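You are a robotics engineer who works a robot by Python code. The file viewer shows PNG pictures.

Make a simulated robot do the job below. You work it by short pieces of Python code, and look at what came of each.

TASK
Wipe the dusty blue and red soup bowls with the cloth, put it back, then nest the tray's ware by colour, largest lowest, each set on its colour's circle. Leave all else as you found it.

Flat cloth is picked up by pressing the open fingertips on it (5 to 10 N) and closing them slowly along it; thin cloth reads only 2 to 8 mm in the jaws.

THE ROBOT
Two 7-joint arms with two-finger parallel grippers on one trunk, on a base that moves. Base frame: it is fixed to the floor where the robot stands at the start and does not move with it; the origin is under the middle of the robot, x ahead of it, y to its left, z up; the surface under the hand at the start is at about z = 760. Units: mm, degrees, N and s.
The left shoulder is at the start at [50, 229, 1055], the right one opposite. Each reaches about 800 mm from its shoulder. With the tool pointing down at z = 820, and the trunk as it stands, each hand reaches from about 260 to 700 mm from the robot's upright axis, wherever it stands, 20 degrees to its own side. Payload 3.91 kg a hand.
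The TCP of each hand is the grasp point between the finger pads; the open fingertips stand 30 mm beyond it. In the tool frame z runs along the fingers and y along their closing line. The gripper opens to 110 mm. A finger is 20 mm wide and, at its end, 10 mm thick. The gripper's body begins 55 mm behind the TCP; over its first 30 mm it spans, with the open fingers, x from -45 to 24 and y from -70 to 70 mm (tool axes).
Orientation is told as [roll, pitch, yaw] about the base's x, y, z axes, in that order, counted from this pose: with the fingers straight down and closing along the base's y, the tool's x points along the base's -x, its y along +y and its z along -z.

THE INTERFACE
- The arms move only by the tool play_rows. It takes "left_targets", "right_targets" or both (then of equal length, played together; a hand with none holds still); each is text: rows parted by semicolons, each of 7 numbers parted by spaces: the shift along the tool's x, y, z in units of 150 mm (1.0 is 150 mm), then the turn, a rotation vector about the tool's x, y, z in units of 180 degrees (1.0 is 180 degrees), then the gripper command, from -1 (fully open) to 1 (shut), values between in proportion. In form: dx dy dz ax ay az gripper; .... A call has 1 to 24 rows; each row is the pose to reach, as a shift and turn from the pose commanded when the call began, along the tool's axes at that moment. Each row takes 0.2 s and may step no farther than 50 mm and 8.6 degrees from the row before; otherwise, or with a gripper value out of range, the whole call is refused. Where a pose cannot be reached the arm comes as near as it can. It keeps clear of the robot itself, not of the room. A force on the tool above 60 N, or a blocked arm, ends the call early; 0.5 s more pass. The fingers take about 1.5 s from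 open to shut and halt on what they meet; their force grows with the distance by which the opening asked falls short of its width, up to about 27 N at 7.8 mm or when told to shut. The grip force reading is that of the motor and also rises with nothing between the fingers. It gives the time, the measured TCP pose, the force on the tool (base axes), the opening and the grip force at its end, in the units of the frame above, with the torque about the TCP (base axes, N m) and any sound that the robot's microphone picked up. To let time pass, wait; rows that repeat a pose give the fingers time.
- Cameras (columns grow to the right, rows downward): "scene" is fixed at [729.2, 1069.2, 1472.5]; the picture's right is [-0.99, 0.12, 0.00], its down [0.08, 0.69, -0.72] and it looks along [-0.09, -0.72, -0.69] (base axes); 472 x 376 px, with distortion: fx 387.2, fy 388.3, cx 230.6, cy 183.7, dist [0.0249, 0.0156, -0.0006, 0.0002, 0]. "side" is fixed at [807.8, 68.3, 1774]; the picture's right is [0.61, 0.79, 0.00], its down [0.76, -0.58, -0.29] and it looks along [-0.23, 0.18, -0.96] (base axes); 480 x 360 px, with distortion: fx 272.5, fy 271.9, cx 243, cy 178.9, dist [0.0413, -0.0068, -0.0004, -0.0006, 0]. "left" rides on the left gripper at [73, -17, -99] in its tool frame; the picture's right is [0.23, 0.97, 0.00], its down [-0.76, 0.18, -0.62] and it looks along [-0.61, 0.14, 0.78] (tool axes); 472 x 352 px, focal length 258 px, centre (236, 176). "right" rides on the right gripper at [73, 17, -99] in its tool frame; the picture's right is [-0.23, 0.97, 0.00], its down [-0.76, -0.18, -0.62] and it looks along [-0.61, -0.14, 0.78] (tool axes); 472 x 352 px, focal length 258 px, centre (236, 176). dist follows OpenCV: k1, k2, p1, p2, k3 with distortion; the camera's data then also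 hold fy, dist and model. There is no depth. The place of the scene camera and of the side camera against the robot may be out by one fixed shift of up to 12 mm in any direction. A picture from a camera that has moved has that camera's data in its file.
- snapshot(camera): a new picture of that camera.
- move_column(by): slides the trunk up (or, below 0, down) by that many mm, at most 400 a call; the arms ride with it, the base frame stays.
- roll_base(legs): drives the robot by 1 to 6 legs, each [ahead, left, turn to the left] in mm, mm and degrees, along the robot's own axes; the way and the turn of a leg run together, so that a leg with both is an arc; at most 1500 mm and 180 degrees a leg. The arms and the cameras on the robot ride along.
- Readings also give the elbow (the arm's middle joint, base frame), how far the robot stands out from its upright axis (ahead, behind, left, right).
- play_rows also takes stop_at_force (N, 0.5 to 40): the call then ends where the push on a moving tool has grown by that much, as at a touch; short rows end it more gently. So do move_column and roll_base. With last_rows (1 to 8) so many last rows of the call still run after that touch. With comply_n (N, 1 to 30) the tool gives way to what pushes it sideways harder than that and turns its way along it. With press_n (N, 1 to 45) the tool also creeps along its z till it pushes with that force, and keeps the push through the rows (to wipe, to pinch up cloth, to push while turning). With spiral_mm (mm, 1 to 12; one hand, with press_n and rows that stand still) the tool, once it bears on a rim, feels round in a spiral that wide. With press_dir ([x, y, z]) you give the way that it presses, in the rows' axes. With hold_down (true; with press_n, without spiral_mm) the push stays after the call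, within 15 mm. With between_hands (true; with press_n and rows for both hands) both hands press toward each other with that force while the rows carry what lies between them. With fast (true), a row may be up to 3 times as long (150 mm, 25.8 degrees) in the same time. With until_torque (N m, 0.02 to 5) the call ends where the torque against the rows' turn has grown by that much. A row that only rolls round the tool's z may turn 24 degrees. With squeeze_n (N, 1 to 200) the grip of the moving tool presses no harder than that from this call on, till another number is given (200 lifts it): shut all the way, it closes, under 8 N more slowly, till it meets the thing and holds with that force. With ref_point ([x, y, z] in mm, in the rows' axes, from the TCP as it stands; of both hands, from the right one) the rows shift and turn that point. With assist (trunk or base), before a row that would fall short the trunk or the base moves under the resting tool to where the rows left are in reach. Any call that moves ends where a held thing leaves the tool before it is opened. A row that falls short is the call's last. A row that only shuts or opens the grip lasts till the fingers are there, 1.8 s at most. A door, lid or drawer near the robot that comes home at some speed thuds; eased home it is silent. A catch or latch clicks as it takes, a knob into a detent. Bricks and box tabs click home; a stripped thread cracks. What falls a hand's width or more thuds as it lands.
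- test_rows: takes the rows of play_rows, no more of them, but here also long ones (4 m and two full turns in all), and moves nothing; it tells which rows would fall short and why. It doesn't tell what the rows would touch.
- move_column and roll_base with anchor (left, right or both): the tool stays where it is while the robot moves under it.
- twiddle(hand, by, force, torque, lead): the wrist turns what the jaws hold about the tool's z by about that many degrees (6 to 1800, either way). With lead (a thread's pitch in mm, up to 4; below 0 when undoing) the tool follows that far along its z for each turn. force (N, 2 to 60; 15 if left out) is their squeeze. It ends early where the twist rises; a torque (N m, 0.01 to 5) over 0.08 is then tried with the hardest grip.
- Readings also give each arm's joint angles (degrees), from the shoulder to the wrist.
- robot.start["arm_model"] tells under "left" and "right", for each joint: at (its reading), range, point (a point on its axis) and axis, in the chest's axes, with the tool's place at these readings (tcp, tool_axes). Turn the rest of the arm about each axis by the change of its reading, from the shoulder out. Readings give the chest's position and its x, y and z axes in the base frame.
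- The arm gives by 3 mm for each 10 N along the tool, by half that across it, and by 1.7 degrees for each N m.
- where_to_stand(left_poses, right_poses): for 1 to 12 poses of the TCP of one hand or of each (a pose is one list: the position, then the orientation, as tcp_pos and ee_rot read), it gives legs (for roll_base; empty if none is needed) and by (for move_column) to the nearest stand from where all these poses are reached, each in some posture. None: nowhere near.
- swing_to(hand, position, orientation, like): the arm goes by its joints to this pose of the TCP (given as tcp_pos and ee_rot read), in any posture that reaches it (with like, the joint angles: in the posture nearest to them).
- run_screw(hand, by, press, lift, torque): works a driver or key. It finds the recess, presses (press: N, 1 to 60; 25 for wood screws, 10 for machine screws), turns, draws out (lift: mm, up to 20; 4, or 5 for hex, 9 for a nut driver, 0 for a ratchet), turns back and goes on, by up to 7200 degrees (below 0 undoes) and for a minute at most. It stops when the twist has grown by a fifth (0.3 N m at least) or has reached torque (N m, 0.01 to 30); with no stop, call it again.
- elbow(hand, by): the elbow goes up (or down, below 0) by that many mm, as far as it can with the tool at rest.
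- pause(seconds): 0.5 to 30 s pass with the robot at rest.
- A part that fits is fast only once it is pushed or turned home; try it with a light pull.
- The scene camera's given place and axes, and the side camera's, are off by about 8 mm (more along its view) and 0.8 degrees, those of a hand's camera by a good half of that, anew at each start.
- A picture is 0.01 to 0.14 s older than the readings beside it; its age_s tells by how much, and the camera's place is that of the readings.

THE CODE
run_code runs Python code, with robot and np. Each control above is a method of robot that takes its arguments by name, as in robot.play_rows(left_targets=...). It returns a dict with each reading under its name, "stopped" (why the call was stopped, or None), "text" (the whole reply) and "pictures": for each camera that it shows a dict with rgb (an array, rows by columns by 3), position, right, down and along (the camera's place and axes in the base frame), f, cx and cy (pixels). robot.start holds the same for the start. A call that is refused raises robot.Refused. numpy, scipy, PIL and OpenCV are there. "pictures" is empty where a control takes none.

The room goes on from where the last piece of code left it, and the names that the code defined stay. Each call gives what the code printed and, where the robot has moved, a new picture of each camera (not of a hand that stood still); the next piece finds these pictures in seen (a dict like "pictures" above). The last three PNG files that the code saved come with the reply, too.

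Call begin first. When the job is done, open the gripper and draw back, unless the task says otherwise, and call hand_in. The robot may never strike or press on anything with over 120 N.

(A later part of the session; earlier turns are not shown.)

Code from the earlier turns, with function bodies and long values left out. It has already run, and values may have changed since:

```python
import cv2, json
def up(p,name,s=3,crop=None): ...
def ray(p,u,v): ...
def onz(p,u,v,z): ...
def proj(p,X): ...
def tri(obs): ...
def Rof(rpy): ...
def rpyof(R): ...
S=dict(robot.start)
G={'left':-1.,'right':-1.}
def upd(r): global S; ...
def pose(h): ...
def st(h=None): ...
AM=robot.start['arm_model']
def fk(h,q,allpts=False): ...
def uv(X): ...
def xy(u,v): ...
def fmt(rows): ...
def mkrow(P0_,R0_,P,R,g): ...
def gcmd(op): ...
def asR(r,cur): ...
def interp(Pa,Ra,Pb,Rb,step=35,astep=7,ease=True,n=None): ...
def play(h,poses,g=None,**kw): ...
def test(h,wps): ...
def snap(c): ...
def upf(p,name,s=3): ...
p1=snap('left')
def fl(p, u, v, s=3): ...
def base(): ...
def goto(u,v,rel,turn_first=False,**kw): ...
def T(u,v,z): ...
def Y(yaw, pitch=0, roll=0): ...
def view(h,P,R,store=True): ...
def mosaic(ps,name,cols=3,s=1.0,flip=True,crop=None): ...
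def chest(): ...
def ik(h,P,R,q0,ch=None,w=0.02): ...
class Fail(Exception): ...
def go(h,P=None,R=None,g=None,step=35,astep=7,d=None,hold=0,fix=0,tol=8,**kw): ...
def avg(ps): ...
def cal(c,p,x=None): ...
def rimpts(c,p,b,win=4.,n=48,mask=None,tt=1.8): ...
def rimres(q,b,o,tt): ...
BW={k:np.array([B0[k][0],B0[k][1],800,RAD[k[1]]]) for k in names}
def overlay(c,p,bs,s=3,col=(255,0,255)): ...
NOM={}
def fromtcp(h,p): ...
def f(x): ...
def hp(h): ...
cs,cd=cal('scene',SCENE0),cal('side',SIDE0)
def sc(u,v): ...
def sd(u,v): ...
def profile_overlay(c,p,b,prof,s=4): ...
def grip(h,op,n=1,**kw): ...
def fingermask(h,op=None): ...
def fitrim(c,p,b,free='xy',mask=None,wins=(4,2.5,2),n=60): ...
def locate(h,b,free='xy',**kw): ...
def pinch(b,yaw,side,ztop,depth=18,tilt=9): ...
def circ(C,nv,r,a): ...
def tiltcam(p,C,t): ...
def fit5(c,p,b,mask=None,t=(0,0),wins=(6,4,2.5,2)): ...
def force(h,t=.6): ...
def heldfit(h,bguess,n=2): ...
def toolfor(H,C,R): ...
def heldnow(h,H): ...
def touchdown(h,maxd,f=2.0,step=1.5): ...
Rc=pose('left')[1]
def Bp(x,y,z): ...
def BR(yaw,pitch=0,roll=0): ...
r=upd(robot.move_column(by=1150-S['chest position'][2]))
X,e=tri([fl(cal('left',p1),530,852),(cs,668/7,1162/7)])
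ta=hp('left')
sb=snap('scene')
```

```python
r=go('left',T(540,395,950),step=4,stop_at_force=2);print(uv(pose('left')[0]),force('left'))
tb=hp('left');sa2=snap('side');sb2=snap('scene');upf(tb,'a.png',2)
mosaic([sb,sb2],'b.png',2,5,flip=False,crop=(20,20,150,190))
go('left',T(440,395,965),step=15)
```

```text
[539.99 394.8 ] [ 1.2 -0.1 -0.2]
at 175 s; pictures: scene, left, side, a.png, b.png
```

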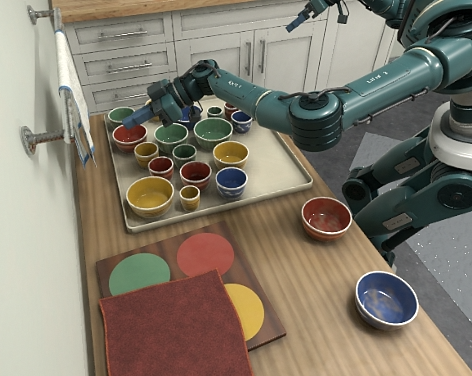

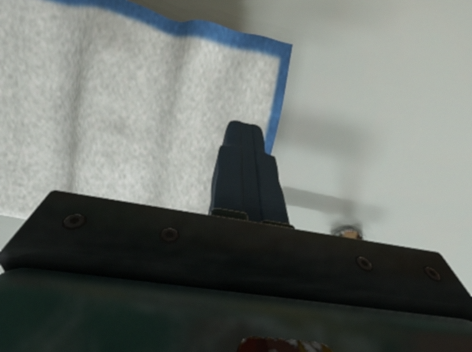

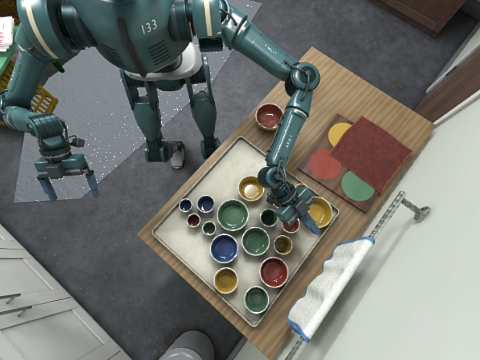

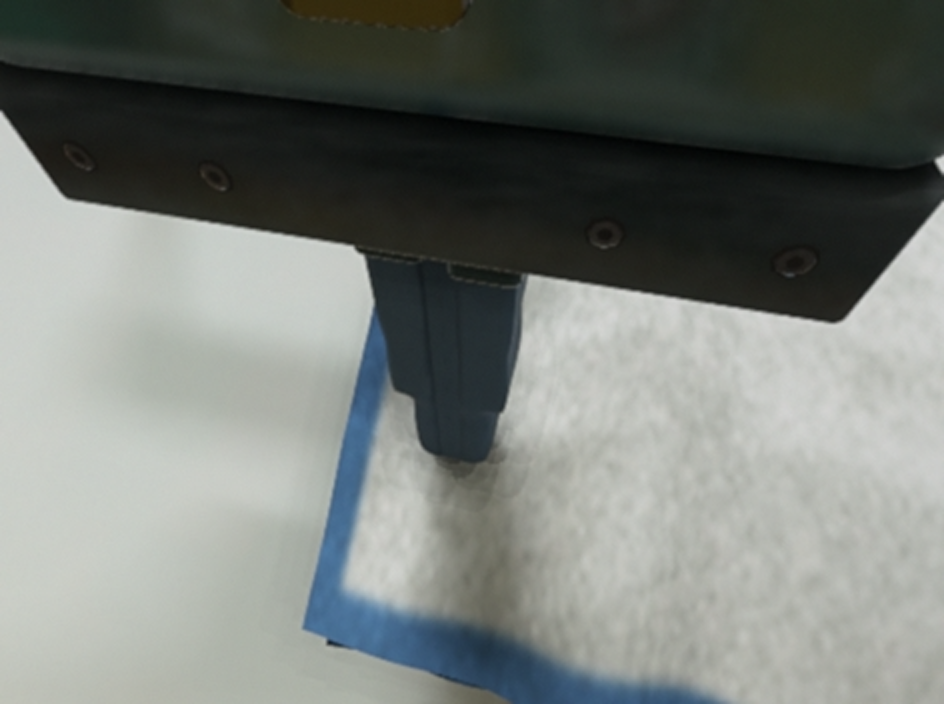

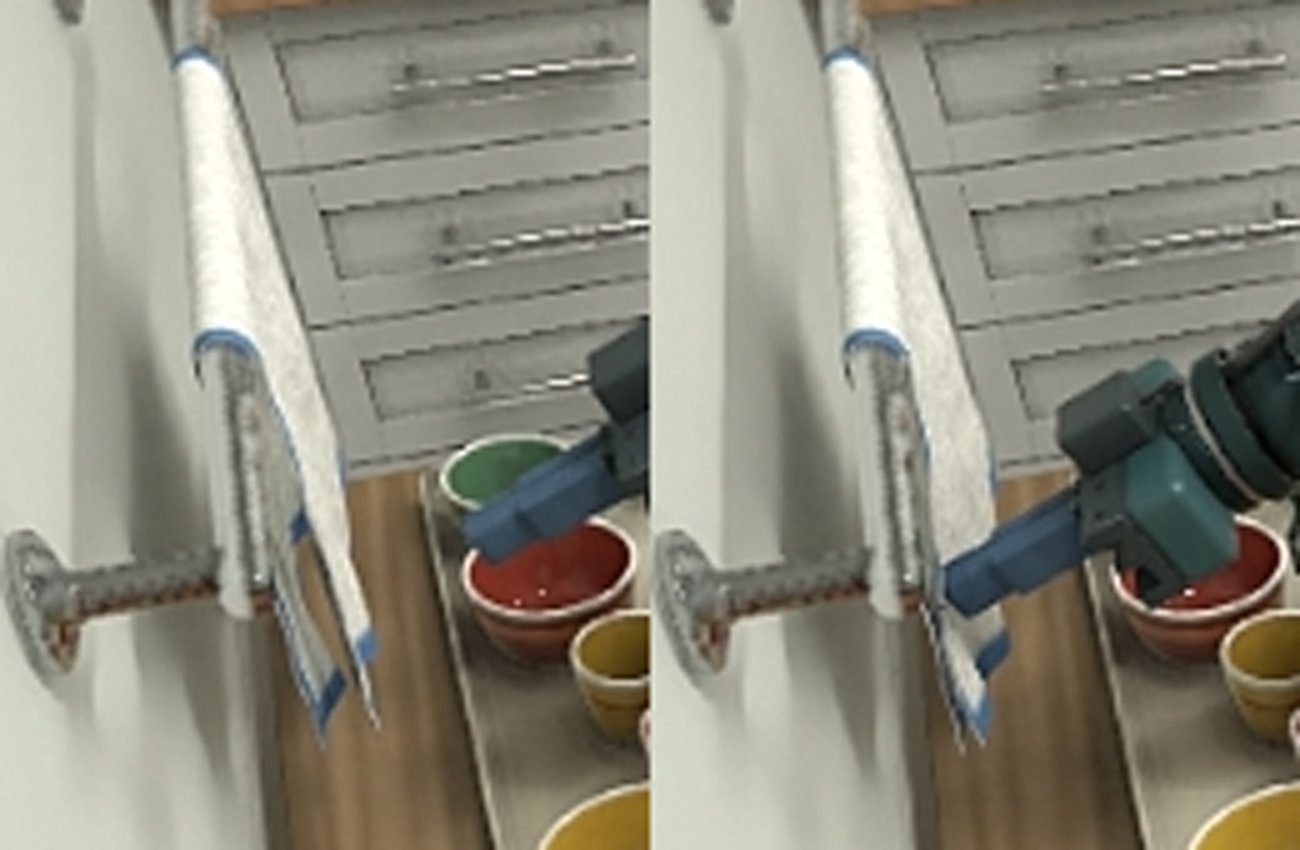

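```python
go('left',T(300,520,980),Y(-20,-10),g=gcmd(80));st('left')
goto(-305,790,-58,turn_first=True)
st()
CL0=np.array([477.,824.5])
print(test('left',[(T(477,824,900),Y(-20)),(T(477,824,800),Y(-20))])['text'])
print(ik('left',T(477,824,800),Y(-20),S['left_joint angles']))
```

```text
left [681.  393.  979.8] [ -0.1 -10.1  -7.5] F [-0.7  0.2  0.1] T [-0.01, 0.0, 0.02] op 80.4 gf 0.0 q [74.0, 76.7, -68.8, 98.4, 80.1, -89.0, 45.6] el [454.3, 625.7, 1137.6]
t 177.9 base [52.4, 261.2, -32.9] chest [53.4, 257.3, 1152.8] out [508.0, 295.0, 587.0, 510.0] stopped None
base uv [-306.05  787.71] rel -57.6 None
left [673.2 515.1 979.6] [  0.  -10.1 -19.9] F [ 0.9 -0.1  0.6] T [0.01, 0.05, 0.01] op 80.4 gf 0.1 q [74.0, 76.7, -68.8, 98.4, 80.0, -89.0, 45.7] el [501.8, 792.3, 1136.7]
right [211.2  19.1 986.4] [ -0.2 -45.  -44.8] F [ 0.4  0.3 -0.4] T [-0.02, -0.01, 0.02] op 110.0 gf 0.1 q [34.7, 44.6, -31.9, 129.3, -150.5, 92.6, -132.8] el [-143.0, 69.0, 975.3]
t 180.9 base [28.8, 521.2, -45.0] chest [31.4, 517.5, 1152.7] out [509.0, 295.0, 586.0, 510.0] stopped None
every row is in reach
(array([ 53.09,  69.99, -69.4 ,  40.91,  93.16, -71.5 ,   5.75]), np.float64(0.02649374496834943))
at 181 s; pictures: scene, right, left, side
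```

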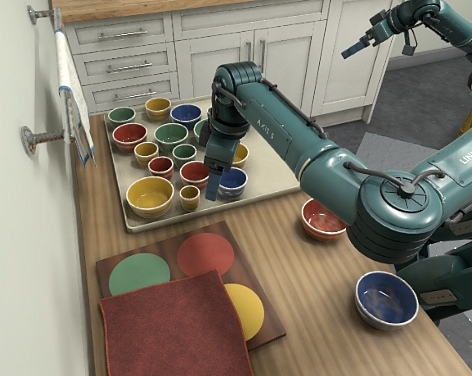

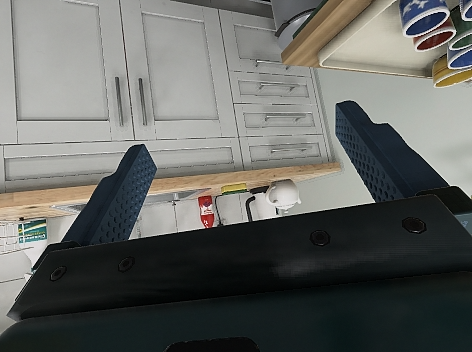

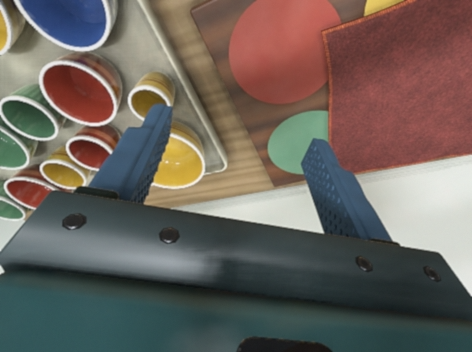

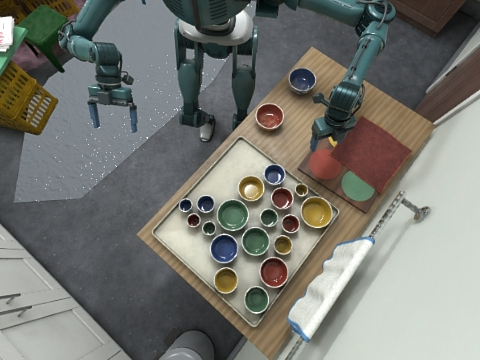

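```python
go('left',T(400,824,980),Y(0,5),g=-1,hold=2);CLP0=hp('left');upf(CLP0,'a.png',2)
go('left',T(477,824,830),Y(0),g=gcmd(70),fix=1);print(force('left'));st('left')
touchdown('left',40,f=4,step=2.5);print(force('left'));st('left')
```

```text
[-0.4 -0.5 -1. ]
left [784.  727.6 829.1] [ 0.1  0.2 12.7] F [-0.4 -0.5 -1. ] T [0.02, 0.02, 0.01] op 70.1 gf 0.1 q [61.3, 73.5, -78.3, 45.2, 95.8, -73.5, 27.8] el [502.9, 784.5, 1104.7]
t 186.5 base [28.7, 521.7, -45.0] chest [31.4, 519.4, 1152.7] out [508.0, 295.0, 731.0, 510.0] stopped None
STOP stopped in row 12 (left hand): the force on the tool changed by as much as was asked; the commanded pose now lies on the row's line, as far along as the tool got
[-0.2  0.5  0.6]
left [784.2 726.2 808.2] [-0.1 -0.2 12.7] F [-0.2  0.5  0.6] T [-0.01, 0.0, 0.01] op 70.1 gf 0.1 q [58.4, 71.4, -78.0, 42.7, 96.9, -70.4, 26.8] el [506.1, 775.8, 1094.5]
t 190.0 base [28.7, 521.7, -45.0] chest [31.3, 519.4, 1152.7] out [508.0, 295.0, 730.0, 510.0] stopped None
at 190 s; pictures: scene, left, side, a.png
```

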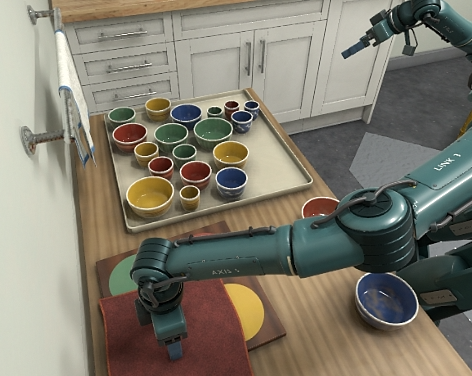

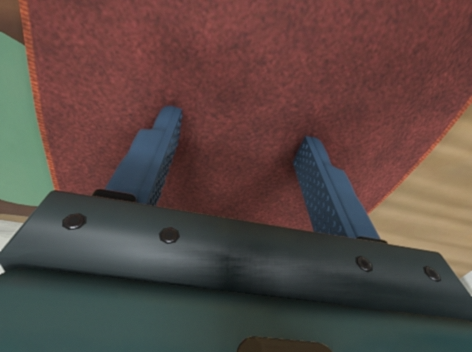

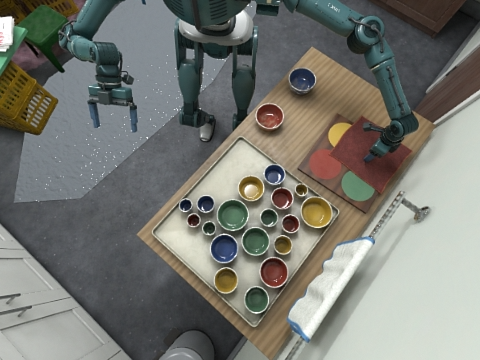

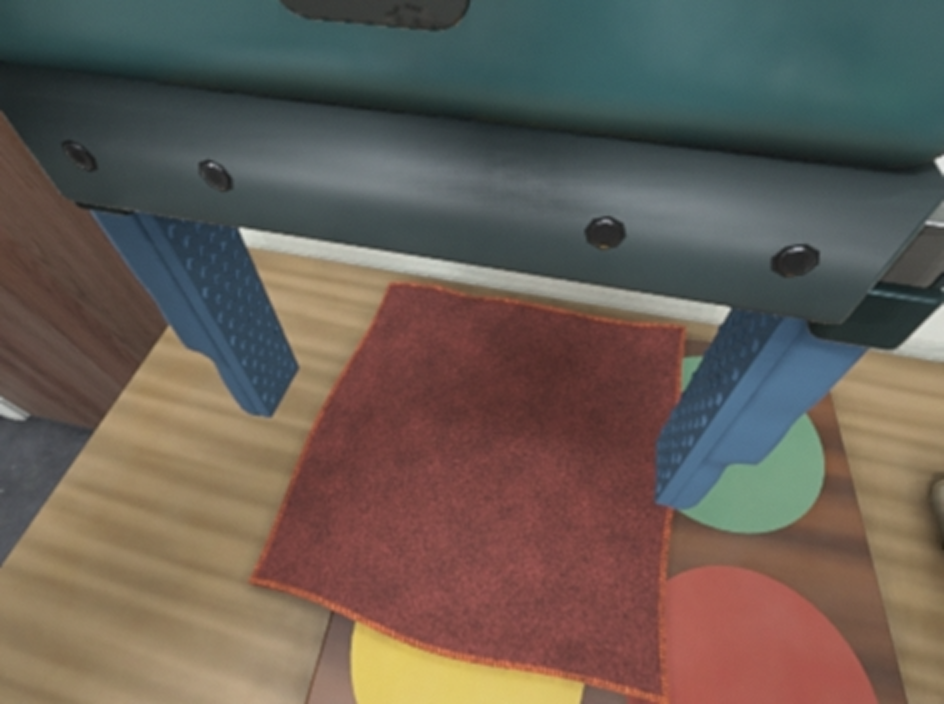

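```python
g0=G['left']
rows=[[0,0,0,0,0,0,g0]]*6+[[0,0,0,0,0,0,g] for g in np.linspace(g0,1,15)[1:]]+[[0,0,0,0,0,0,1]]*2
r=upd(robot.play_rows(left_targets=fmt(rows),press_n=7));G['left']=1;print(r['text'])
```

```text
time_s: 202.0
left_tcp_pos: [785.1, 726.6, 806.9]
left_ee_rot: [-0.1, 0.0, 12.7]
left_force: [-1.0, 1.8, 7.8]
left_mean force: [-0.47, 0.69, 6.94]
left_torque: [0.02, 0.09, -0.01]
left_opening: 6.4
left_grasp_force: 7.6
left_joint angles: [57.9, 70.9, -77.0, 41.6, 96.7, -70.8, 26.1]
left_elbow: [503.8, 775.7, 1088.9]
right_tcp_pos: [210.8, 20.7, 986.6]
right_ee_rot: [-0.2, -45.0, -44.9]
right_force: [0.8, 0.5, -0.1]
right_mean force: [0.06, -0.02, -0.05]
right_torque: [-0.01, 0.01, 0.01]
right_opening: 110.0
right_grasp_force: 0.1
right_joint angles: [34.8, 44.5, -31.9, 129.3, -150.5, 92.7, -132.8]
right_elbow: [-143.8, 69.5, 976.1]
left joints allow a turn about the tool's z of: [190.0, -140.0]
trunk travel left (down, up): [-372.0, 131.0]
robot x, y, heading: [28.7, 521.7, -45.0]
stands out: [508.0, 295.0, 731.0, 510.0]
chest position: [31.1, 519.2, 1151.6]
chest axes: [[0.7068, -0.7074, 0.0006], [0.7074, 0.7068, 0.0008], [-0.001, -0.0002, 1.0]]
at 202 s; pictures: scene, left, side
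```

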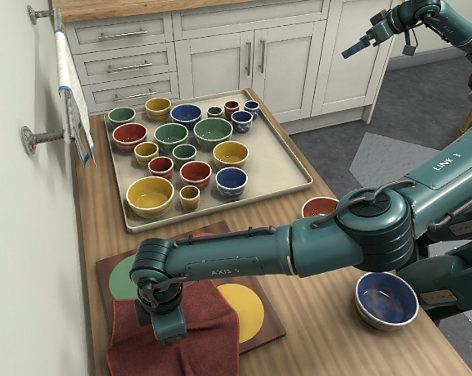

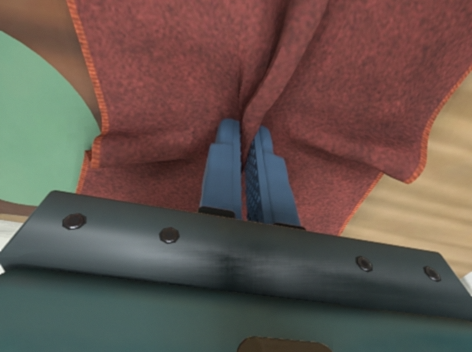

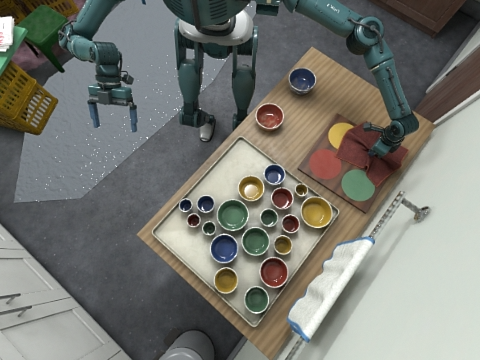

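```python
grip('left',0,4);st('left')
go('left',d=[0,0,60],step=10);st('left')
go('left',T(420,824,1010),step=20);print(force('left'));st('left')
up(snap('scene'),'a.png',2);up(snap('side'),'b.png',4,(230,30,450,250))
```

```text
left [785.1 726.5 806.9] [-0.1  0.  12.7] F [-0.7  1.4  7.6] T [0.03, 0.04, -0.01] op 6.4 gf 8.0 q [57.9, 70.9, -77.0, 41.6, 96.7, -70.8, 26.1] el [503.8, 775.7, 1088.9]
t 202.9 base [28.7, 521.7, -45.0] chest [31.1, 519.2, 1151.6] out [508.0, 295.0, 731.0, 510.0] stopped None
left [784.5 725.5 864.4] [-0.1  0.1 12.6] F [ 0.9 -0.8  0. ] T [-0.01, -0.01, 0.03] op 6.1 gf 7.6 q [63.4, 76.3, -74.6, 49.7, 92.3, -78.0, 29.9] el [496.8, 795.7, 1116.4]
t 205.0 base [28.7, 521.7, -45.0] chest [31.1, 518.8, 1151.9] out [508.0, 295.0, 730.0, 510.0] stopped None
[ 0.   0.3 -0.3]
left [ 729.1  714.7 1011.2] [-0.1  0.1 12.6] F [ 0.   0.3 -0.3] T [-0.01, 0.02, 0.01] op 6.1 gf 7.9 q [73.2, 89.8, -64.2, 75.4, 87.8, -98.7, 43.1] el [461.5, 849.3, 1154.3]
t 208.2 base [28.7, 521.7, -45.0] chest [31.1, 518.7, 1151.9] out [508.0, 295.0, 683.0, 510.0] stopped None
at 209 s; pictures: scene, left, side, a.png, b.png
```

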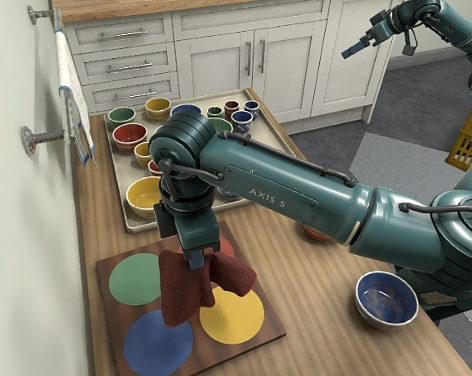

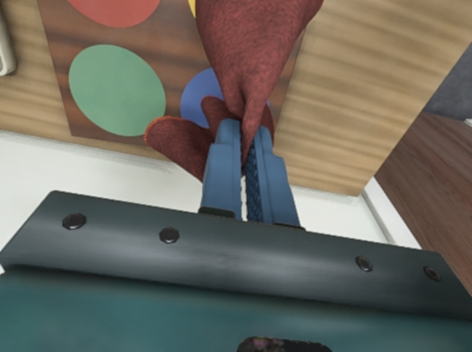

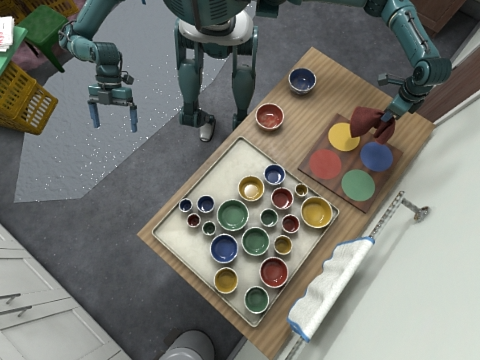

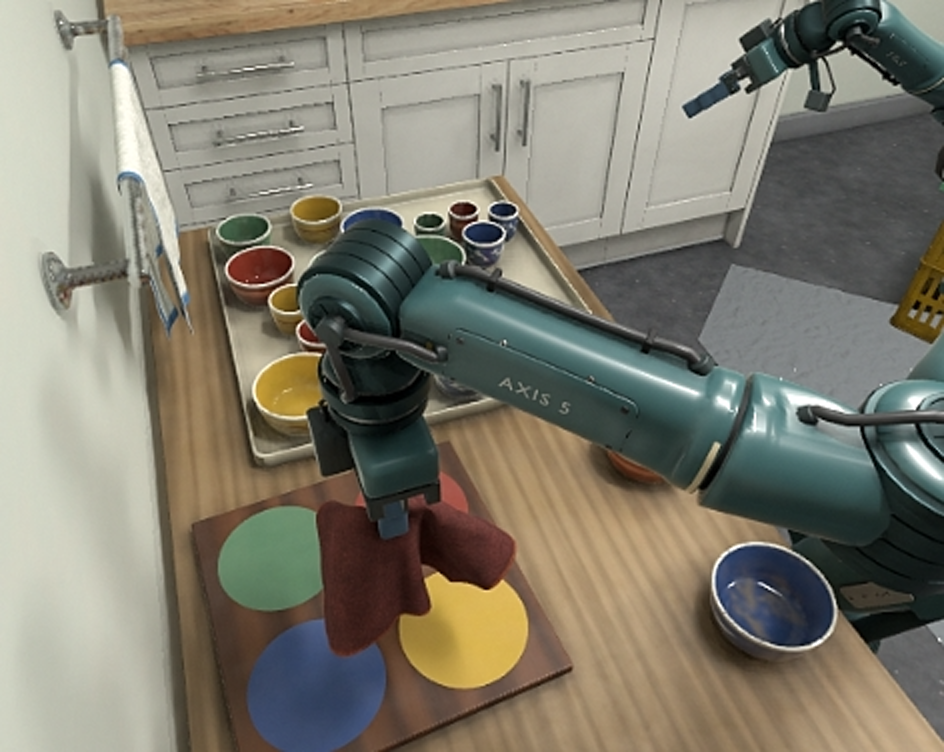

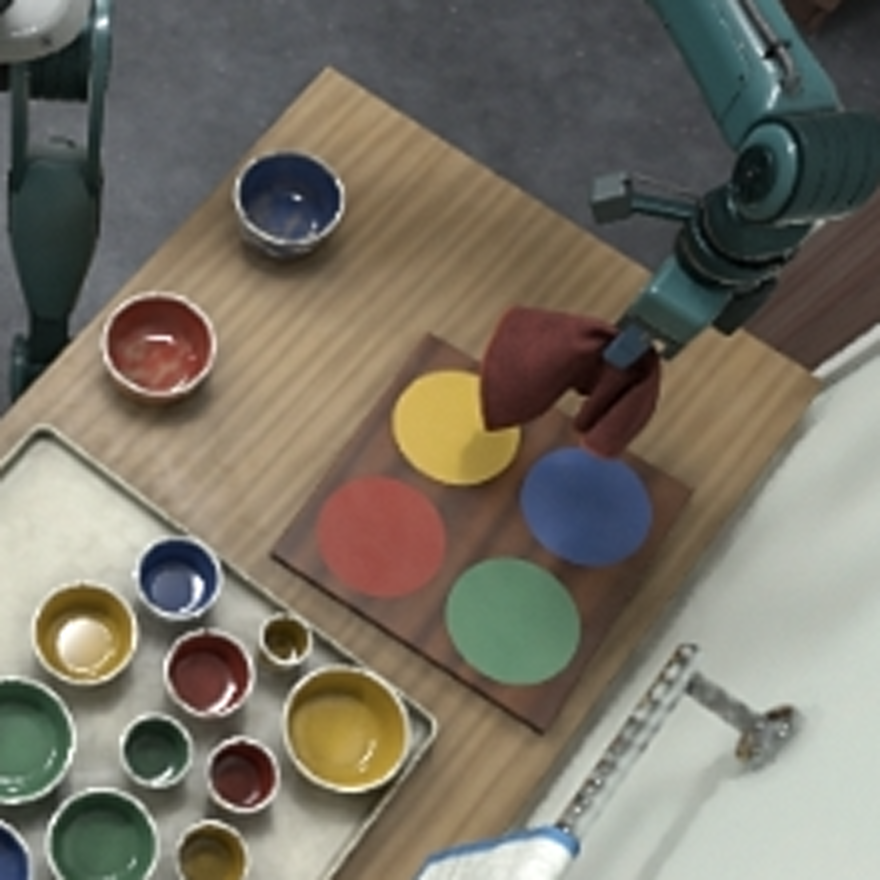

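```python
SIDE1=snap('side');SCENE1=snap('scene')
go('left',Bp(470,330,1020),BR(30),step=25);st('left')
goto(-420,800,0)
r=upd(robot.move_column(by=-50));st()
def topview(k,yaw=0,h='right',dz=75):
    b=BW[k];R=Y(yaw,14);Cc=R@NOM[h]['position']
    P=np.array([b[0],b[1],b[2]+dz]);P[:2]-=Cc[:2]+ (Y(yaw)@np.array([-1,0,0]))[:2]*22
    go(h,P,R,hold=2,fix=1);r,p=locate(h,b)
    if r[0] is not None: BW[k]=r[0]
    print(k,r,uv(BW[k]));return p
def bowlcrop(h,p,b,s=5,n=140):
    c=proj(cal(h,p),b[:3])[0]
    M=np.array([[-s,0,s*(c[0]+n/2+8)],[0,-s,s*(c[1]+n/2+8)]],float)
    return cv2.warpAffine(p['rgb'],M,((n+16)*s,(n+16)*s),flags=cv2.INTER_CUBIC)
go('right',T(80,600,960),Y(0,-10));
D0={}
for k in ['R5','B5']: D0[k]=topview(k)
st('right')
mosaic([bowlcrop('right',D0[k],BW[k]) for k in D0],'a.png',2,1,flip=False)
```

```text
left [ 596.6  421.9 1015.9] [  0.2  -0.1 -14.6] F [ 0.6 -0.1 -0.5] T [0.02, 0.0, 0.09] op 4.8 gf 27.3 q [79.0, 59.5, -65.8, 97.5, 86.0, -105.4, 66.6] el [532.5, 704.8, 1131.6]
t 215.0 base [28.7, 521.7, -45.0] chest [31.0, 518.8, 1153.8] out [516.0, 295.0, 556.0, 510.0] stopped None
base uv [-415.89  789.98] rel 0.4 None
left [297.5 933.7 967.3] [ 0.2  0.  43.2] F [-0.1 -0.1  0.8] T [-0.03, 0.01, -0.08] op 4.8 gf 26.8 q [79.3, 59.6, -66.1, 97.6, 86.2, -105.3, 66.4] el [26.3, 1031.1, 1083.0]
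right [437.9 394.7 937. ] [ -0.1 -45.   13.3] F [-0.1 -0.4  0. ] T [-0.06, 0.01, -0.01] op 110.0 gf 0.2 q [34.6, 44.8, -32.2, 129.3, -150.6, 92.2, -132.6] el [207.5, 117.4, 928.0]
t 220.5 base [-78.9, 499.5, 13.0] chest [-81.2, 505.0, 1104.1] out [515.0, 295.0, 556.0, 511.0] stopped None
R5 (array([428.74, 500.75, 807.42,  54.28]), 49, 0.5) [ 79.85 680.68]
B5 (array([379.55, 713.73, 806.98,  54.28]), 49, 0.26) [ 78.2  899.26]
right [409.5 702.9 881.8] [ 0.  13.8 12.4] F [ 0.4 -1.  -0.2] T [0.0, 0.01, 0.01] op 110.0 gf 0.0 q [83.6, -19.7, -80.2, 22.9, -93.7, 99.2, -136.2] el [264.2, 477.4, 1074.7]
t 228.0 base [-78.9, 499.5, 13.0] chest [-80.9, 504.5, 1104.1] out [624.0, 295.0, 556.0, 295.0] stopped None
at 228 s; pictures: scene, right, left, side, a.png
```

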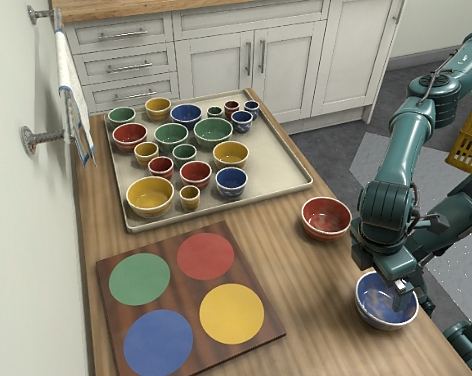

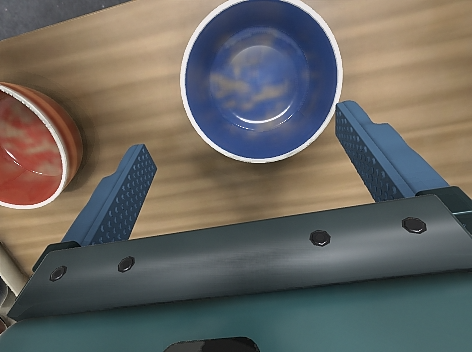

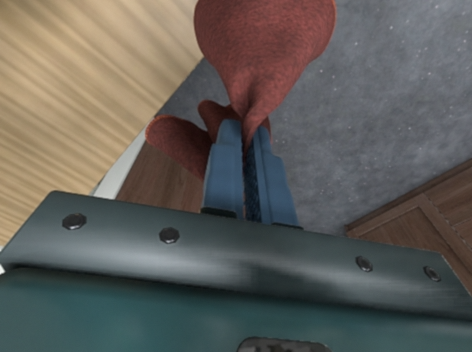

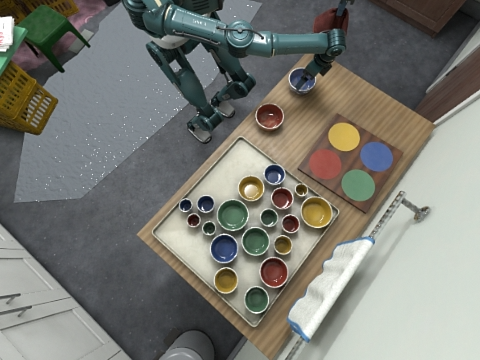

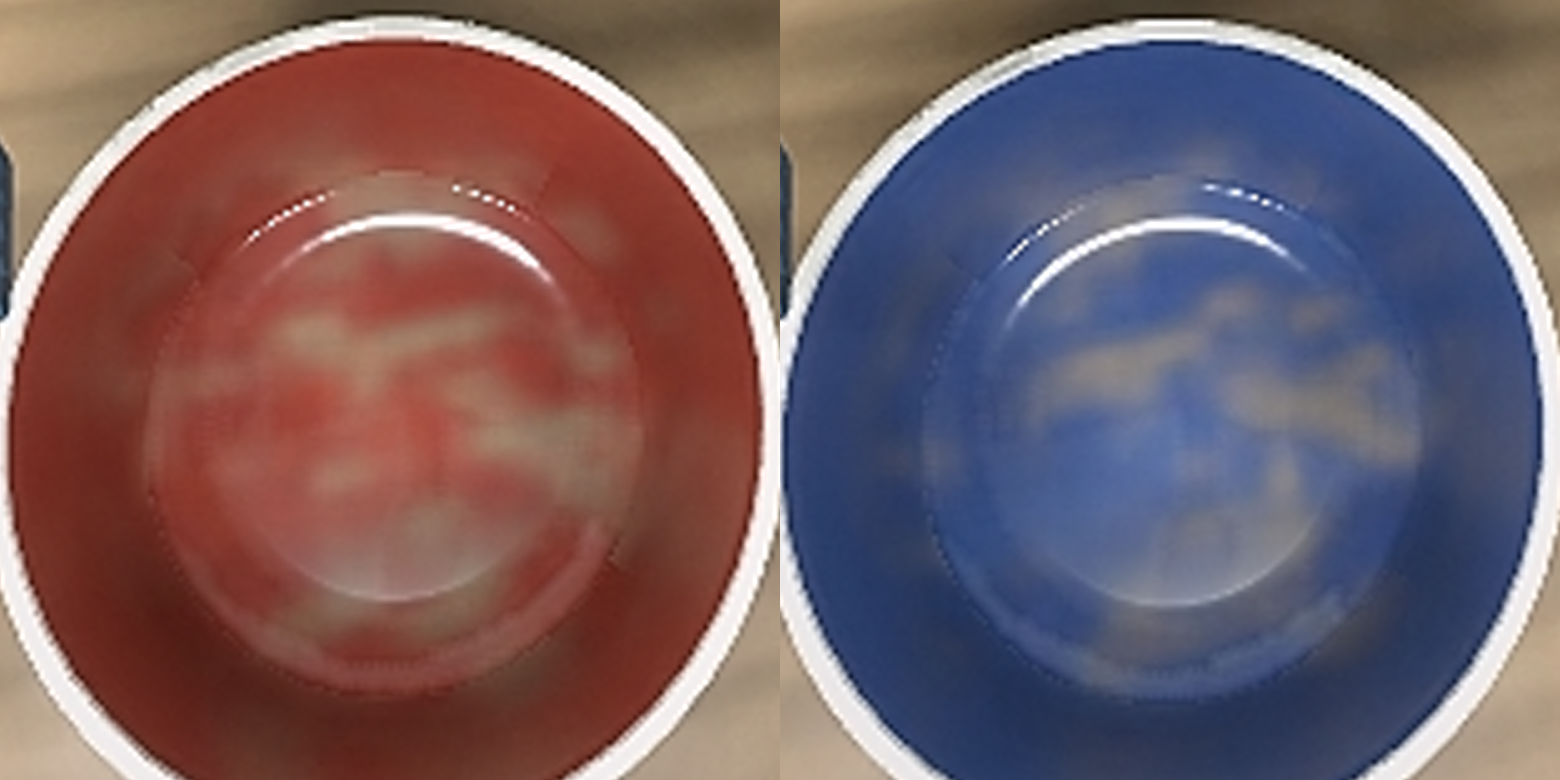

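```python
def holdpose(k,yaw=15,z=778.5):
    R=Y(yaw,-78);C=np.array([BW[k][0],BW[k][1],z]);return C-R[:,2]*18,R
P,R=holdpose('R5');hd=R[:,2]*[1,1,0];hd/=np.linalg.norm(hd)
print(test('right',[(T(60,680,930),Y(10,-20)),(P-hd*50+[0,0,110],R),(P-hd*50,R),(P,R)])['text'])
go('right',T(60,680,930),Y(10,-20));go('right',P-hd*50+[0,0,110],R);st('right')
go('right',P-hd*50+[0,0,40],R,step=20,fix=1);st('right')
up(snap('scene'),'a.png',4,(250,120,472,376))
```

```text
right hand would fall short: row 2, 3, 4 (row 2: joint 5 at its end (1 is at the shoulder); short by 24.0 mm and 23.0 degrees; another posture of the arm reaches the last pose; with assist the robot looks for a place from which the rows are in reach)
time_s: 232.3
left_tcp_pos: [298.9, 933.8, 968.4]
left_ee_rot: [0.2, 0.0, 43.2]
left_force: [-0.7, 0.2, -0.5]
left_torque: [-0.01, 0.0, -0.09]
left_opening: 4.8
left_grasp_force: 27.3
left_joint angles: [79.8, 59.5, -66.0, 97.4, 86.5, -105.9, 66.5]
left_elbow: [21.0, 1029.1, 1077.5]
right_tcp_pos: [383.7, 479.3, 907.9]
right_ee_rot: [0.8, -55.4, 25.0]
right_force: [0.3, 0.8, -0.2]
right_torque: [-0.01, 0.01, 0.01]
right_opening: 110.0
right_grasp_force: 0.1
right_joint angles: [77.6, 51.7, -97.2, 135.8, -163.1, 72.4, -94.3]
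right_elbow: [269.2, 111.7, 1053.7]
right hand out of reach, approached as far as the arm can: row 7 (row 7: joint 5 at its end (1 is at the shoulder); short by 4.0 mm and 3.0 degrees)
right joints allow a turn about the tool's z of: [270.0, -100.0]
trunk travel left (down, up): [-324.0, 179.0]
robot x, y, heading: [-78.9, 499.5, 13.0]
stands out: [515.0, 295.0, 556.0, 521.0]
chest position: [-81.4, 503.8, 1100.7]
chest axes: [[0.9738, 0.2272, -0.0001], [-0.2272, 0.9738, 0.0001], [0.0001, 0.0, 1.0]]
Traceback (most recent call last):
  File "code31", line 6, in <module>
    go('right',T(60,680,930),Y(10,-20));go('right',P-hd*50+[0,0,110],R);st('right')
                                        ~~^^^^^^^^^^^^^^^^^^^^^^^^^^^^^
  File "code12", line 29, in go
    if e>tol or ea>3: print(r['text']);raise Fail('off by %.1f mm %.1f deg'%(e,ea))
                                       ^^^^^^^^^^^^^^^^^^^^^^^^^^^^^^^^^^^^^^^^^^^^
Fail: off by 23.7 mm 22.7 deg
at 232 s; pictures: scene, right, side
```

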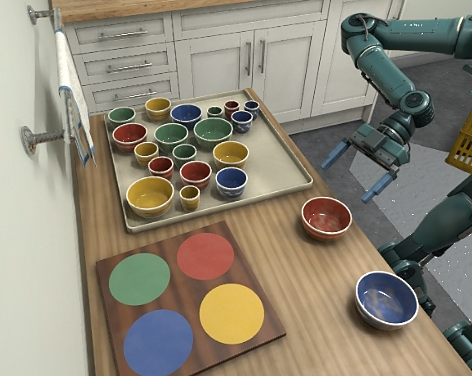

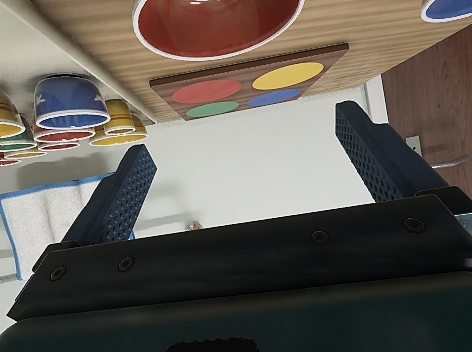

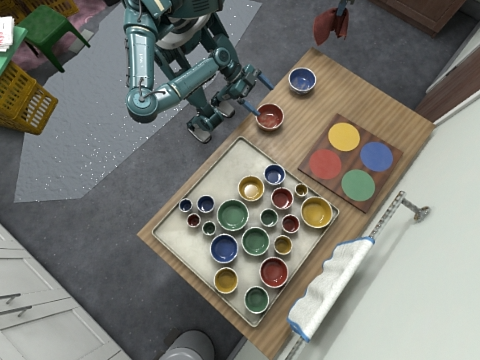

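```python
def iks(h,P,R,n=25,ch=None,seed=0):
    rg=np.array(AM[h]['range']);rs=np.random.RandomState(seed);out=[]
    for i in range(n):
        q0=rg[:,0]+(rg[:,1]-rg[:,0])*rs.uniform(.15,.85,7)
        q,e=ik(h,P,R,q0,ch)
        if e<1:
            c,A=ch if ch else chest();el=A@fk(h,q,True)[2][3]+c
            out.append((min((q-rg[:,0]).min(),(rg[:,1]-q).min()),q,el))
    return sorted(out,key=lambda t:-t[0])
for m,q,el in iks('right',P,R)[:14]: print(round(m),q.round(),uv(el).round(),el[2].round())
```

```text
33 [ 15.  39. -57. 111. -43. -42.  84.] [-287.  384.] 862.0
33 [  7.  34. -45. 111. -41. -36.  73.] [-319.  407.] 838.0
33 [ 33.  45. -79. 111. -44. -53.  98.] [-232.  364.] 906.0
33 [  9.  35. -48. 111. -42. -38.  76.] [-311.  400.] 844.0
33 [ -9.  12. -20. 111. -15. -22.  24.] [-392.  509.] 796.0
33 [ -8.  13. -21. 111. -17. -23.  26.] [-390.  505.] 797.0
31 [-10.   8. -17. 111.  -8. -22.  13.] [-399.  528.] 794.0
28 [ 27.  44. -72. 111. 136.  49. -86.] [-250.  368.] 892.0
28 [ 19.  41. -62. 111. 136.  45. -93.] [-275.  377.] 871.0
27 [-11.   4. -14. 111.   1. -21.  -0.] [-406.  551.] 793.0
22 [-12.  -1. -11. 111.   9. -22. -12.] [-411.  572.] 793.0
22 [-12.  -1. -10. 111.  10. -22. -13.] [-411.  574.] 794.0
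19 [-13.  -4.  -8. 111.  15. -22. -21.] [-414.  589.] 795.0
8 [-13. -15.  -0. 111.  31. -27. -47.] [-416.  648.] 805.0
at 232 s; pictures: none, as the robot has not moved
```

```python
go('right',T(0,560,1000),step=25);st('right')
QH=[15,39,-57,111,-43,-42,84]
Ph=T(20,560,990)
q,e=ik('right',Ph,R,[35,45,-50,125,-40,-40,80]);print(q,e)
r=upd(robot.swing_to(hand='right',position=list(Ph),orientation=list(rpyof(R)),like=list(q)));st('right')
print(test('right',[(P-hd*50+[0,0,110],R),(P-hd*50,R),(P,R)])['text'])
```

```text
time_s: 234.0
left_tcp_pos: [298.7, 933.7, 968.2]
left_ee_rot: [0.2, 0.0, 43.2]
left_force: [0.4, -0.7, -0.5]
left_torque: [0.0, 0.01, -0.07]
left_opening: 4.8
left_grasp_force: 27.2
left_joint angles: [79.7, 59.5, -66.0, 97.4, 86.5, -105.8, 66.4]
left_elbow: [21.0, 1029.1, 1077.5]
right_tcp_pos: [381.9, 403.8, 967.6]
right_ee_rot: [0.8, -55.3, 25.0]
right_force: [0.2, 0.2, -0.6]
right_torque: [-0.01, 0.0, -0.02]
right_opening: 110.0
right_grasp_force: 0.1
right_joint angles: [85.9, 71.7, -92.1, 144.0, -147.7, 63.9, -105.8]
right_elbow: [197.2, 39.4, 1087.0]
right hand out of reach, approached as far as the arm can: row 6 (row 6: joint 4 at its end (1 is at the shoulder); short by 23.0 mm and 0.0 degrees)
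right joints allow a turn about the tool's z of: [350.0, -70.0]
trunk travel left (down, up): [-324.0, 179.0]
robot x, y, heading: [-78.9, 499.5, 13.0]
stands out: [515.0, 295.0, 556.0, 573.0]
chest position: [-81.6, 503.7, 1100.7]
chest axes: [[0.9738, 0.2273, 0.0001], [-0.2273, 0.9738, 0.0001], [-0.0001, -0.0001, 1.0]]
Traceback (most recent call last):
  File "code33", line 2, in <module>
    go('right',T(0,560,1000),step=25);st('right')
    ~~^^^^^^^^^^^^^^^^^^^^^^^^^^^^^^^
  File "code12", line 29, in go
    if e>tol or ea>3: print(r['text']);raise Fail('off by %.1f mm %.1f deg'%(e,ea))
                                       ^^^^^^^^^^^^^^^^^^^^^^^^^^^^^^^^^^^^^^^^^^^^
Fail: off by 50.4 mm 0.1 deg
at 234 s; pictures: scene, right, side
```

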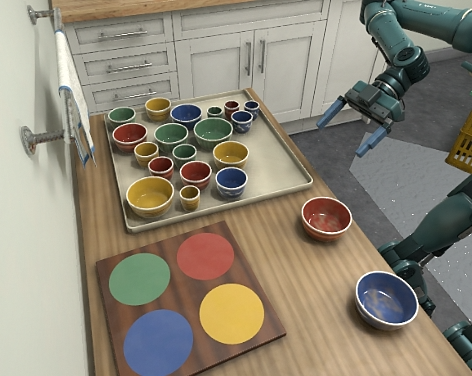

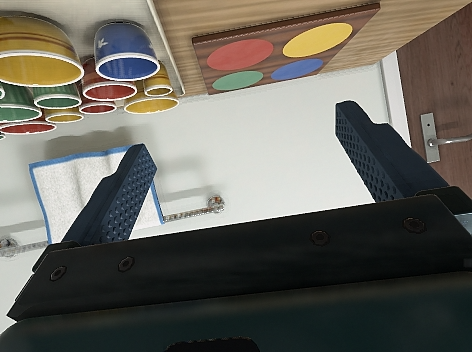

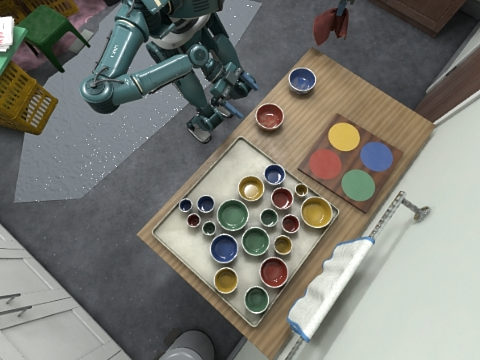

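```python
go('right',T(90,600,1000),step=25);st('right')
Ph=T(120,620,990)
q,e=ik('right',Ph,R,[35,45,-50,125,-40,-40,80]);print(q,e)
assert e<1
r=upd(robot.swing_to(hand='right',position=list(Ph),orientation=list(rpyof(R)),like=list(q)));st('right')
print(test('right',[(P-hd*50+[0,0,110],R),(P-hd*50,R),(P,R)])['text'])
```

```text
right [ 456.2  423.7 1000.3] [  0.7 -55.3  25. ] F [-1.2 -1.   0.6] T [-0.01, 0.02, -0.01] op 110.0 gf 0.1 q [91.3, 63.4, -90.1, 128.1, -137.3, 59.9, -114.0] el [233.7, 65.3, 1106.3]
t 235.6 base [-78.9, 499.5, 13.0] chest [-80.5, 503.9, 1102.9] out [548.0, 295.0, 556.0, 556.0] stopped None
[ 46.83  55.85 -55.71 125.84   4.06 -51.34  66.19] 0.014144069668305078
right [480.4 451.  990.7] [ -0.2 -78.1  27.8] F [0.2 0.2 0.5] T [0.0, 0.01, 0.03] op 110.0 gf 0.1 q [59.3, 59.2, -70.2, 125.9, 1.6, -51.2, 76.0] el [227.1, 76.9, 1018.7]
t 239.9 base [-78.9, 499.5, 13.0] chest [-80.6, 503.9, 1102.6] out [581.0, 295.0, 556.0, 551.0] stopped None
every row is in reach
at 240 s; pictures: scene, right, side
```

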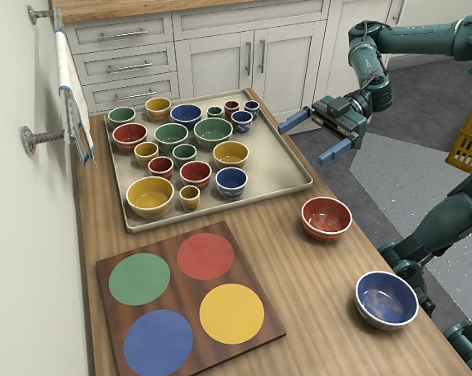

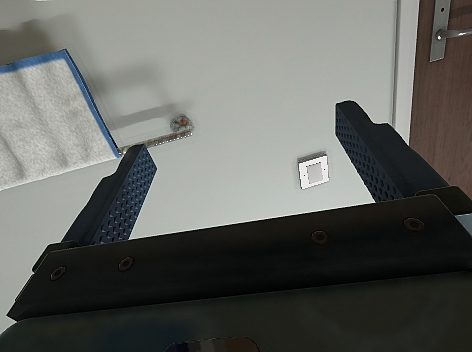

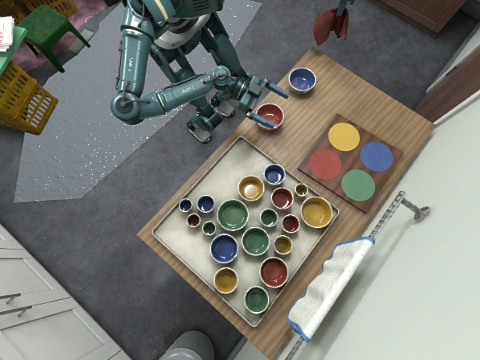

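```python
go('right',P-hd*50+[0,0,110],R,step=25);go('right',P-hd*50+[0,0,25],R,step=20,fix=1)
go('right',P-hd*50,R,step=8,stop_at_force=4);assert not S['stopped'];go('right',P-hd*50,R,fix=1);st('right')
up(snap('scene'),'a.png',4,(250,120,472,376))
go('right',P,R,step=5,stop_at_force=4);st('right')
up(snap('scene'),'b.png',4,(250,120,472,376))
```

```text
right [369.2 470.9 781.1] [  0.  -77.8  27.5] F [ 0.  -0.2 -0.4] T [-0.06, -0.01, -0.02] op 110.0 gf 0.0 q [28.6, 49.4, -82.3, 117.7, -49.4, -57.2, 100.4] el [176.5, 96.6, 913.3]
t 247.0 base [-78.9, 499.5, 13.0] chest [-80.5, 503.7, 1103.9] out [515.0, 295.0, 556.0, 513.0] stopped None
right [412.8 490.5 782.3] [  2.  -78.2  25.5] F [0.5 0.2 1.2] T [0.02, -0.01, 0.03] op 110.0 gf 0.0 q [33.8, 44.9, -80.9, 110.7, -44.5, -53.2, 99.9] el [196.3, 124.0, 912.9]
t 249.8 base [-78.9, 499.5, 13.0] chest [-80.8, 504.9, 1101.7] out [524.0, 295.0, 556.0, 497.0] stopped None
at 250 s; pictures: scene, right, side, a.png, b.png
```

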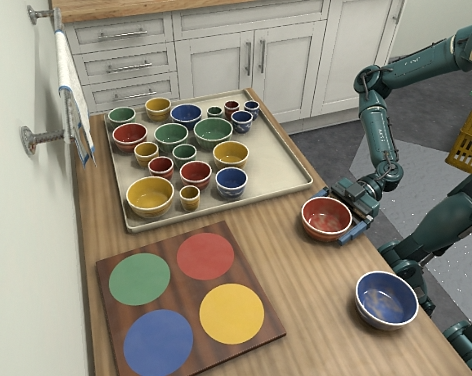

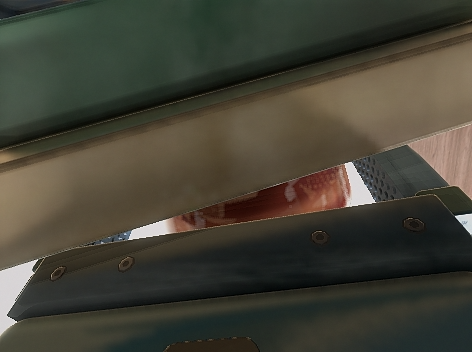

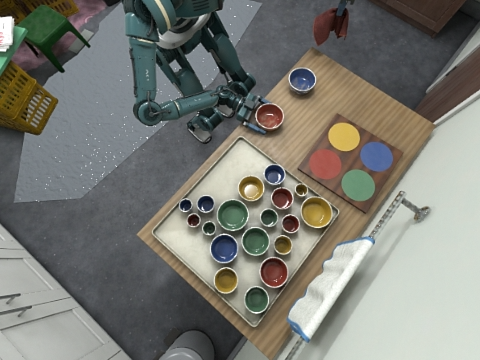

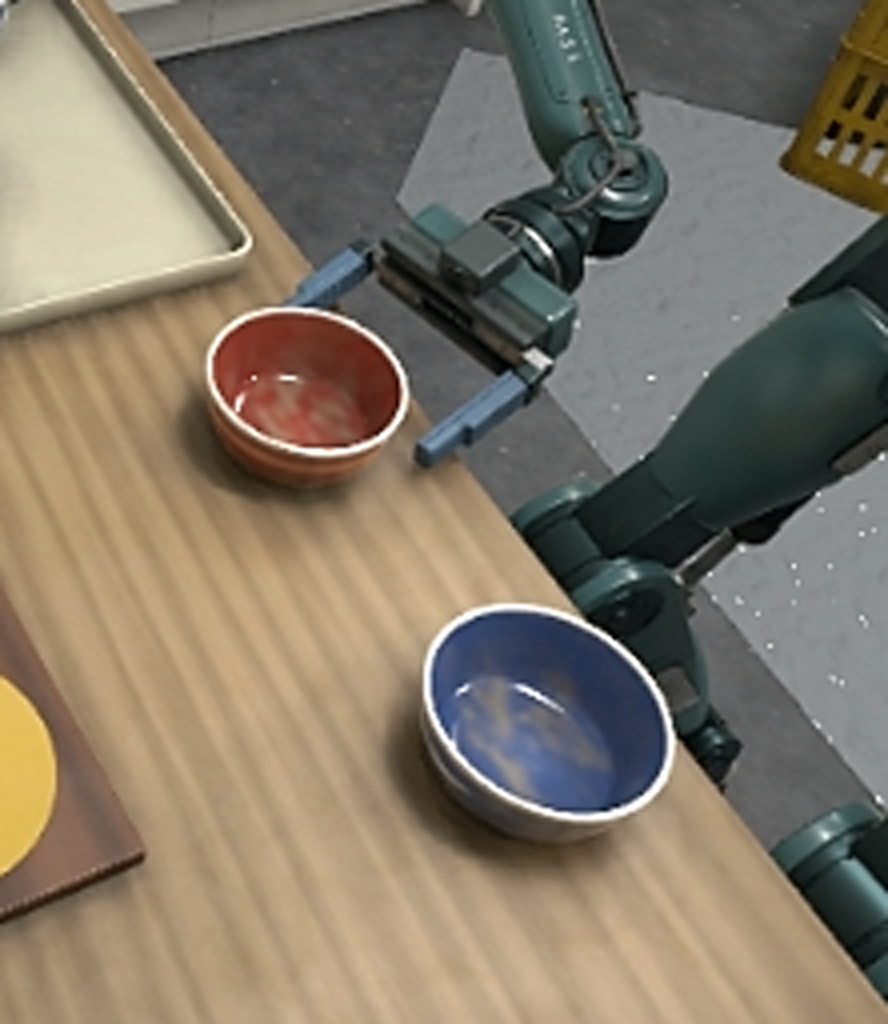

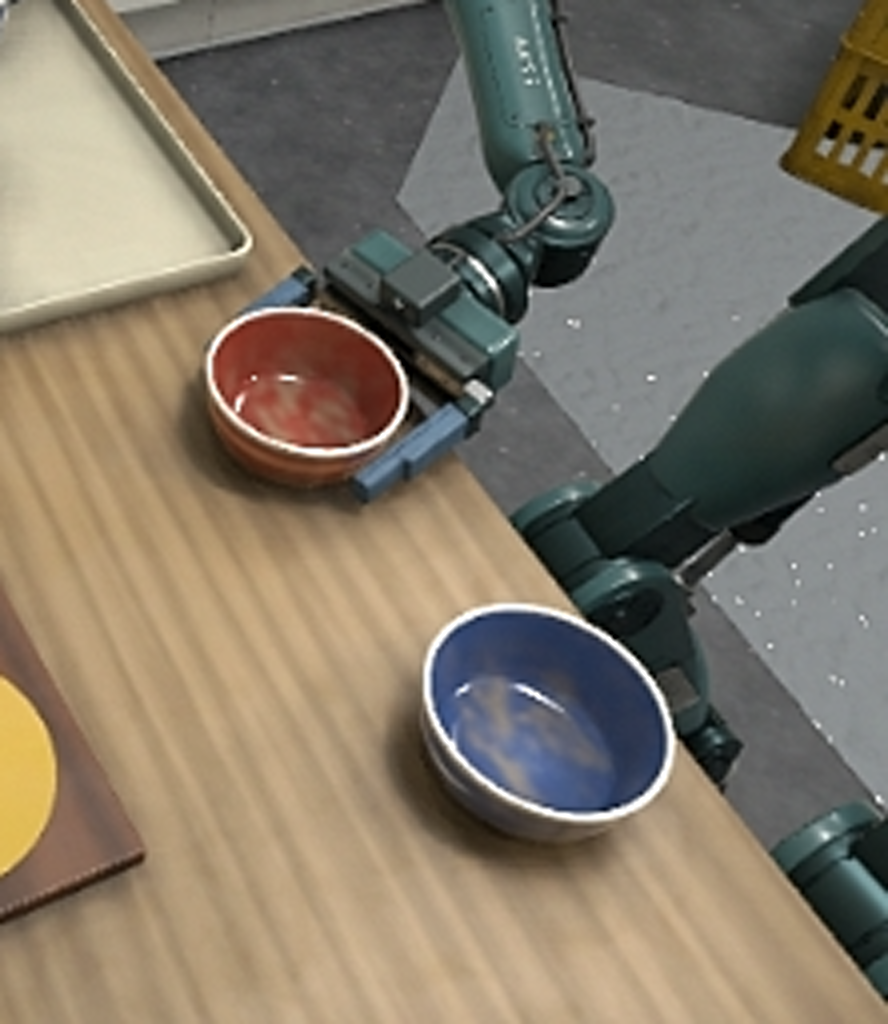

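```python
grip('right',0,2,squeeze_n=15);print(force('right'));st('right')
def fixedfit(k,free='xy'):
    out=[]
    for c in ['side','scene']:
        r=fitrim(c,snap(c),BW[k],free,wins=(6,4,3));print(c,r);out.append(r[0])
    return out
fixedfit('R5')
C=BW['R5'].copy()
print(test('left',[([C[0],C[1],980],Y(0)),([C[0],C[1],795],Y(0))])['text'])
go('left',[C[0],C[1],980],Y(0),step=25);go('left',[C[0],C[1],900],Y(0),step=12)
up(snap('scene'),'a.png',4,(250,100,472,330))
touchdown('left',110,f=4,step=4);print(force('left'));st()
up(snap('scene'),'b.png',4,(250,100,472,330))
```

```text
[ 0.6 -0.2 -0.1]
right [412.8 490.5 782.3] [  2.1 -78.2  25.4] F [ 0.6 -0.2 -0.1] T [0.03, -0.02, -0.01] op 102.8 gf 12.9 q [33.8, 44.9, -80.9, 110.7, -44.5, -53.2, 99.9] el [196.3, 124.0, 912.9]
t 251.6 base [-78.9, 499.5, 13.0] chest [-80.8, 504.9, 1101.7] out [523.0, 295.0, 556.0, 497.0] stopped None
side (array([429.66, 500.23, 807.42,  54.28]), 58, 0.13)
scene (array([429.69, 500.77, 807.42,  54.28]), 60, 0.09)
every row is in reach
STOP stopped in row 24 (left hand): the force on the tool changed by as much as was asked; the commanded pose now lies on the row's line, as far along as the tool got
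[0.4 0.2 2.4]
left [429.8 500.7 810. ] [ 0.1  0.  12.6] F [0.4 0.2 2.4] T [0.0, 0.0, 0.06] op 4.8 gf 27.3 q [75.9, -14.7, -88.2, 45.9, 76.4, -84.4, 60.4] el [214.0, 708.1, 1031.1]
right [413.1 490.3 782.2] [  2.1 -78.2  25.4] F [-0.4  0.2  0.2] T [0.01, 0.02, 0.0] op 102.8 gf 13.2 q [33.9, 44.9, -81.1, 110.5, -44.6, -53.1, 100.2] el [196.3, 123.3, 910.4]
t 265.1 base [-78.9, 499.5, 13.0] chest [-81.4, 504.0, 1103.7] out [544.0, 295.0, 295.0, 497.0] stopped None
at 265 s; pictures: scene, right, left, side, a.png, b.png
```

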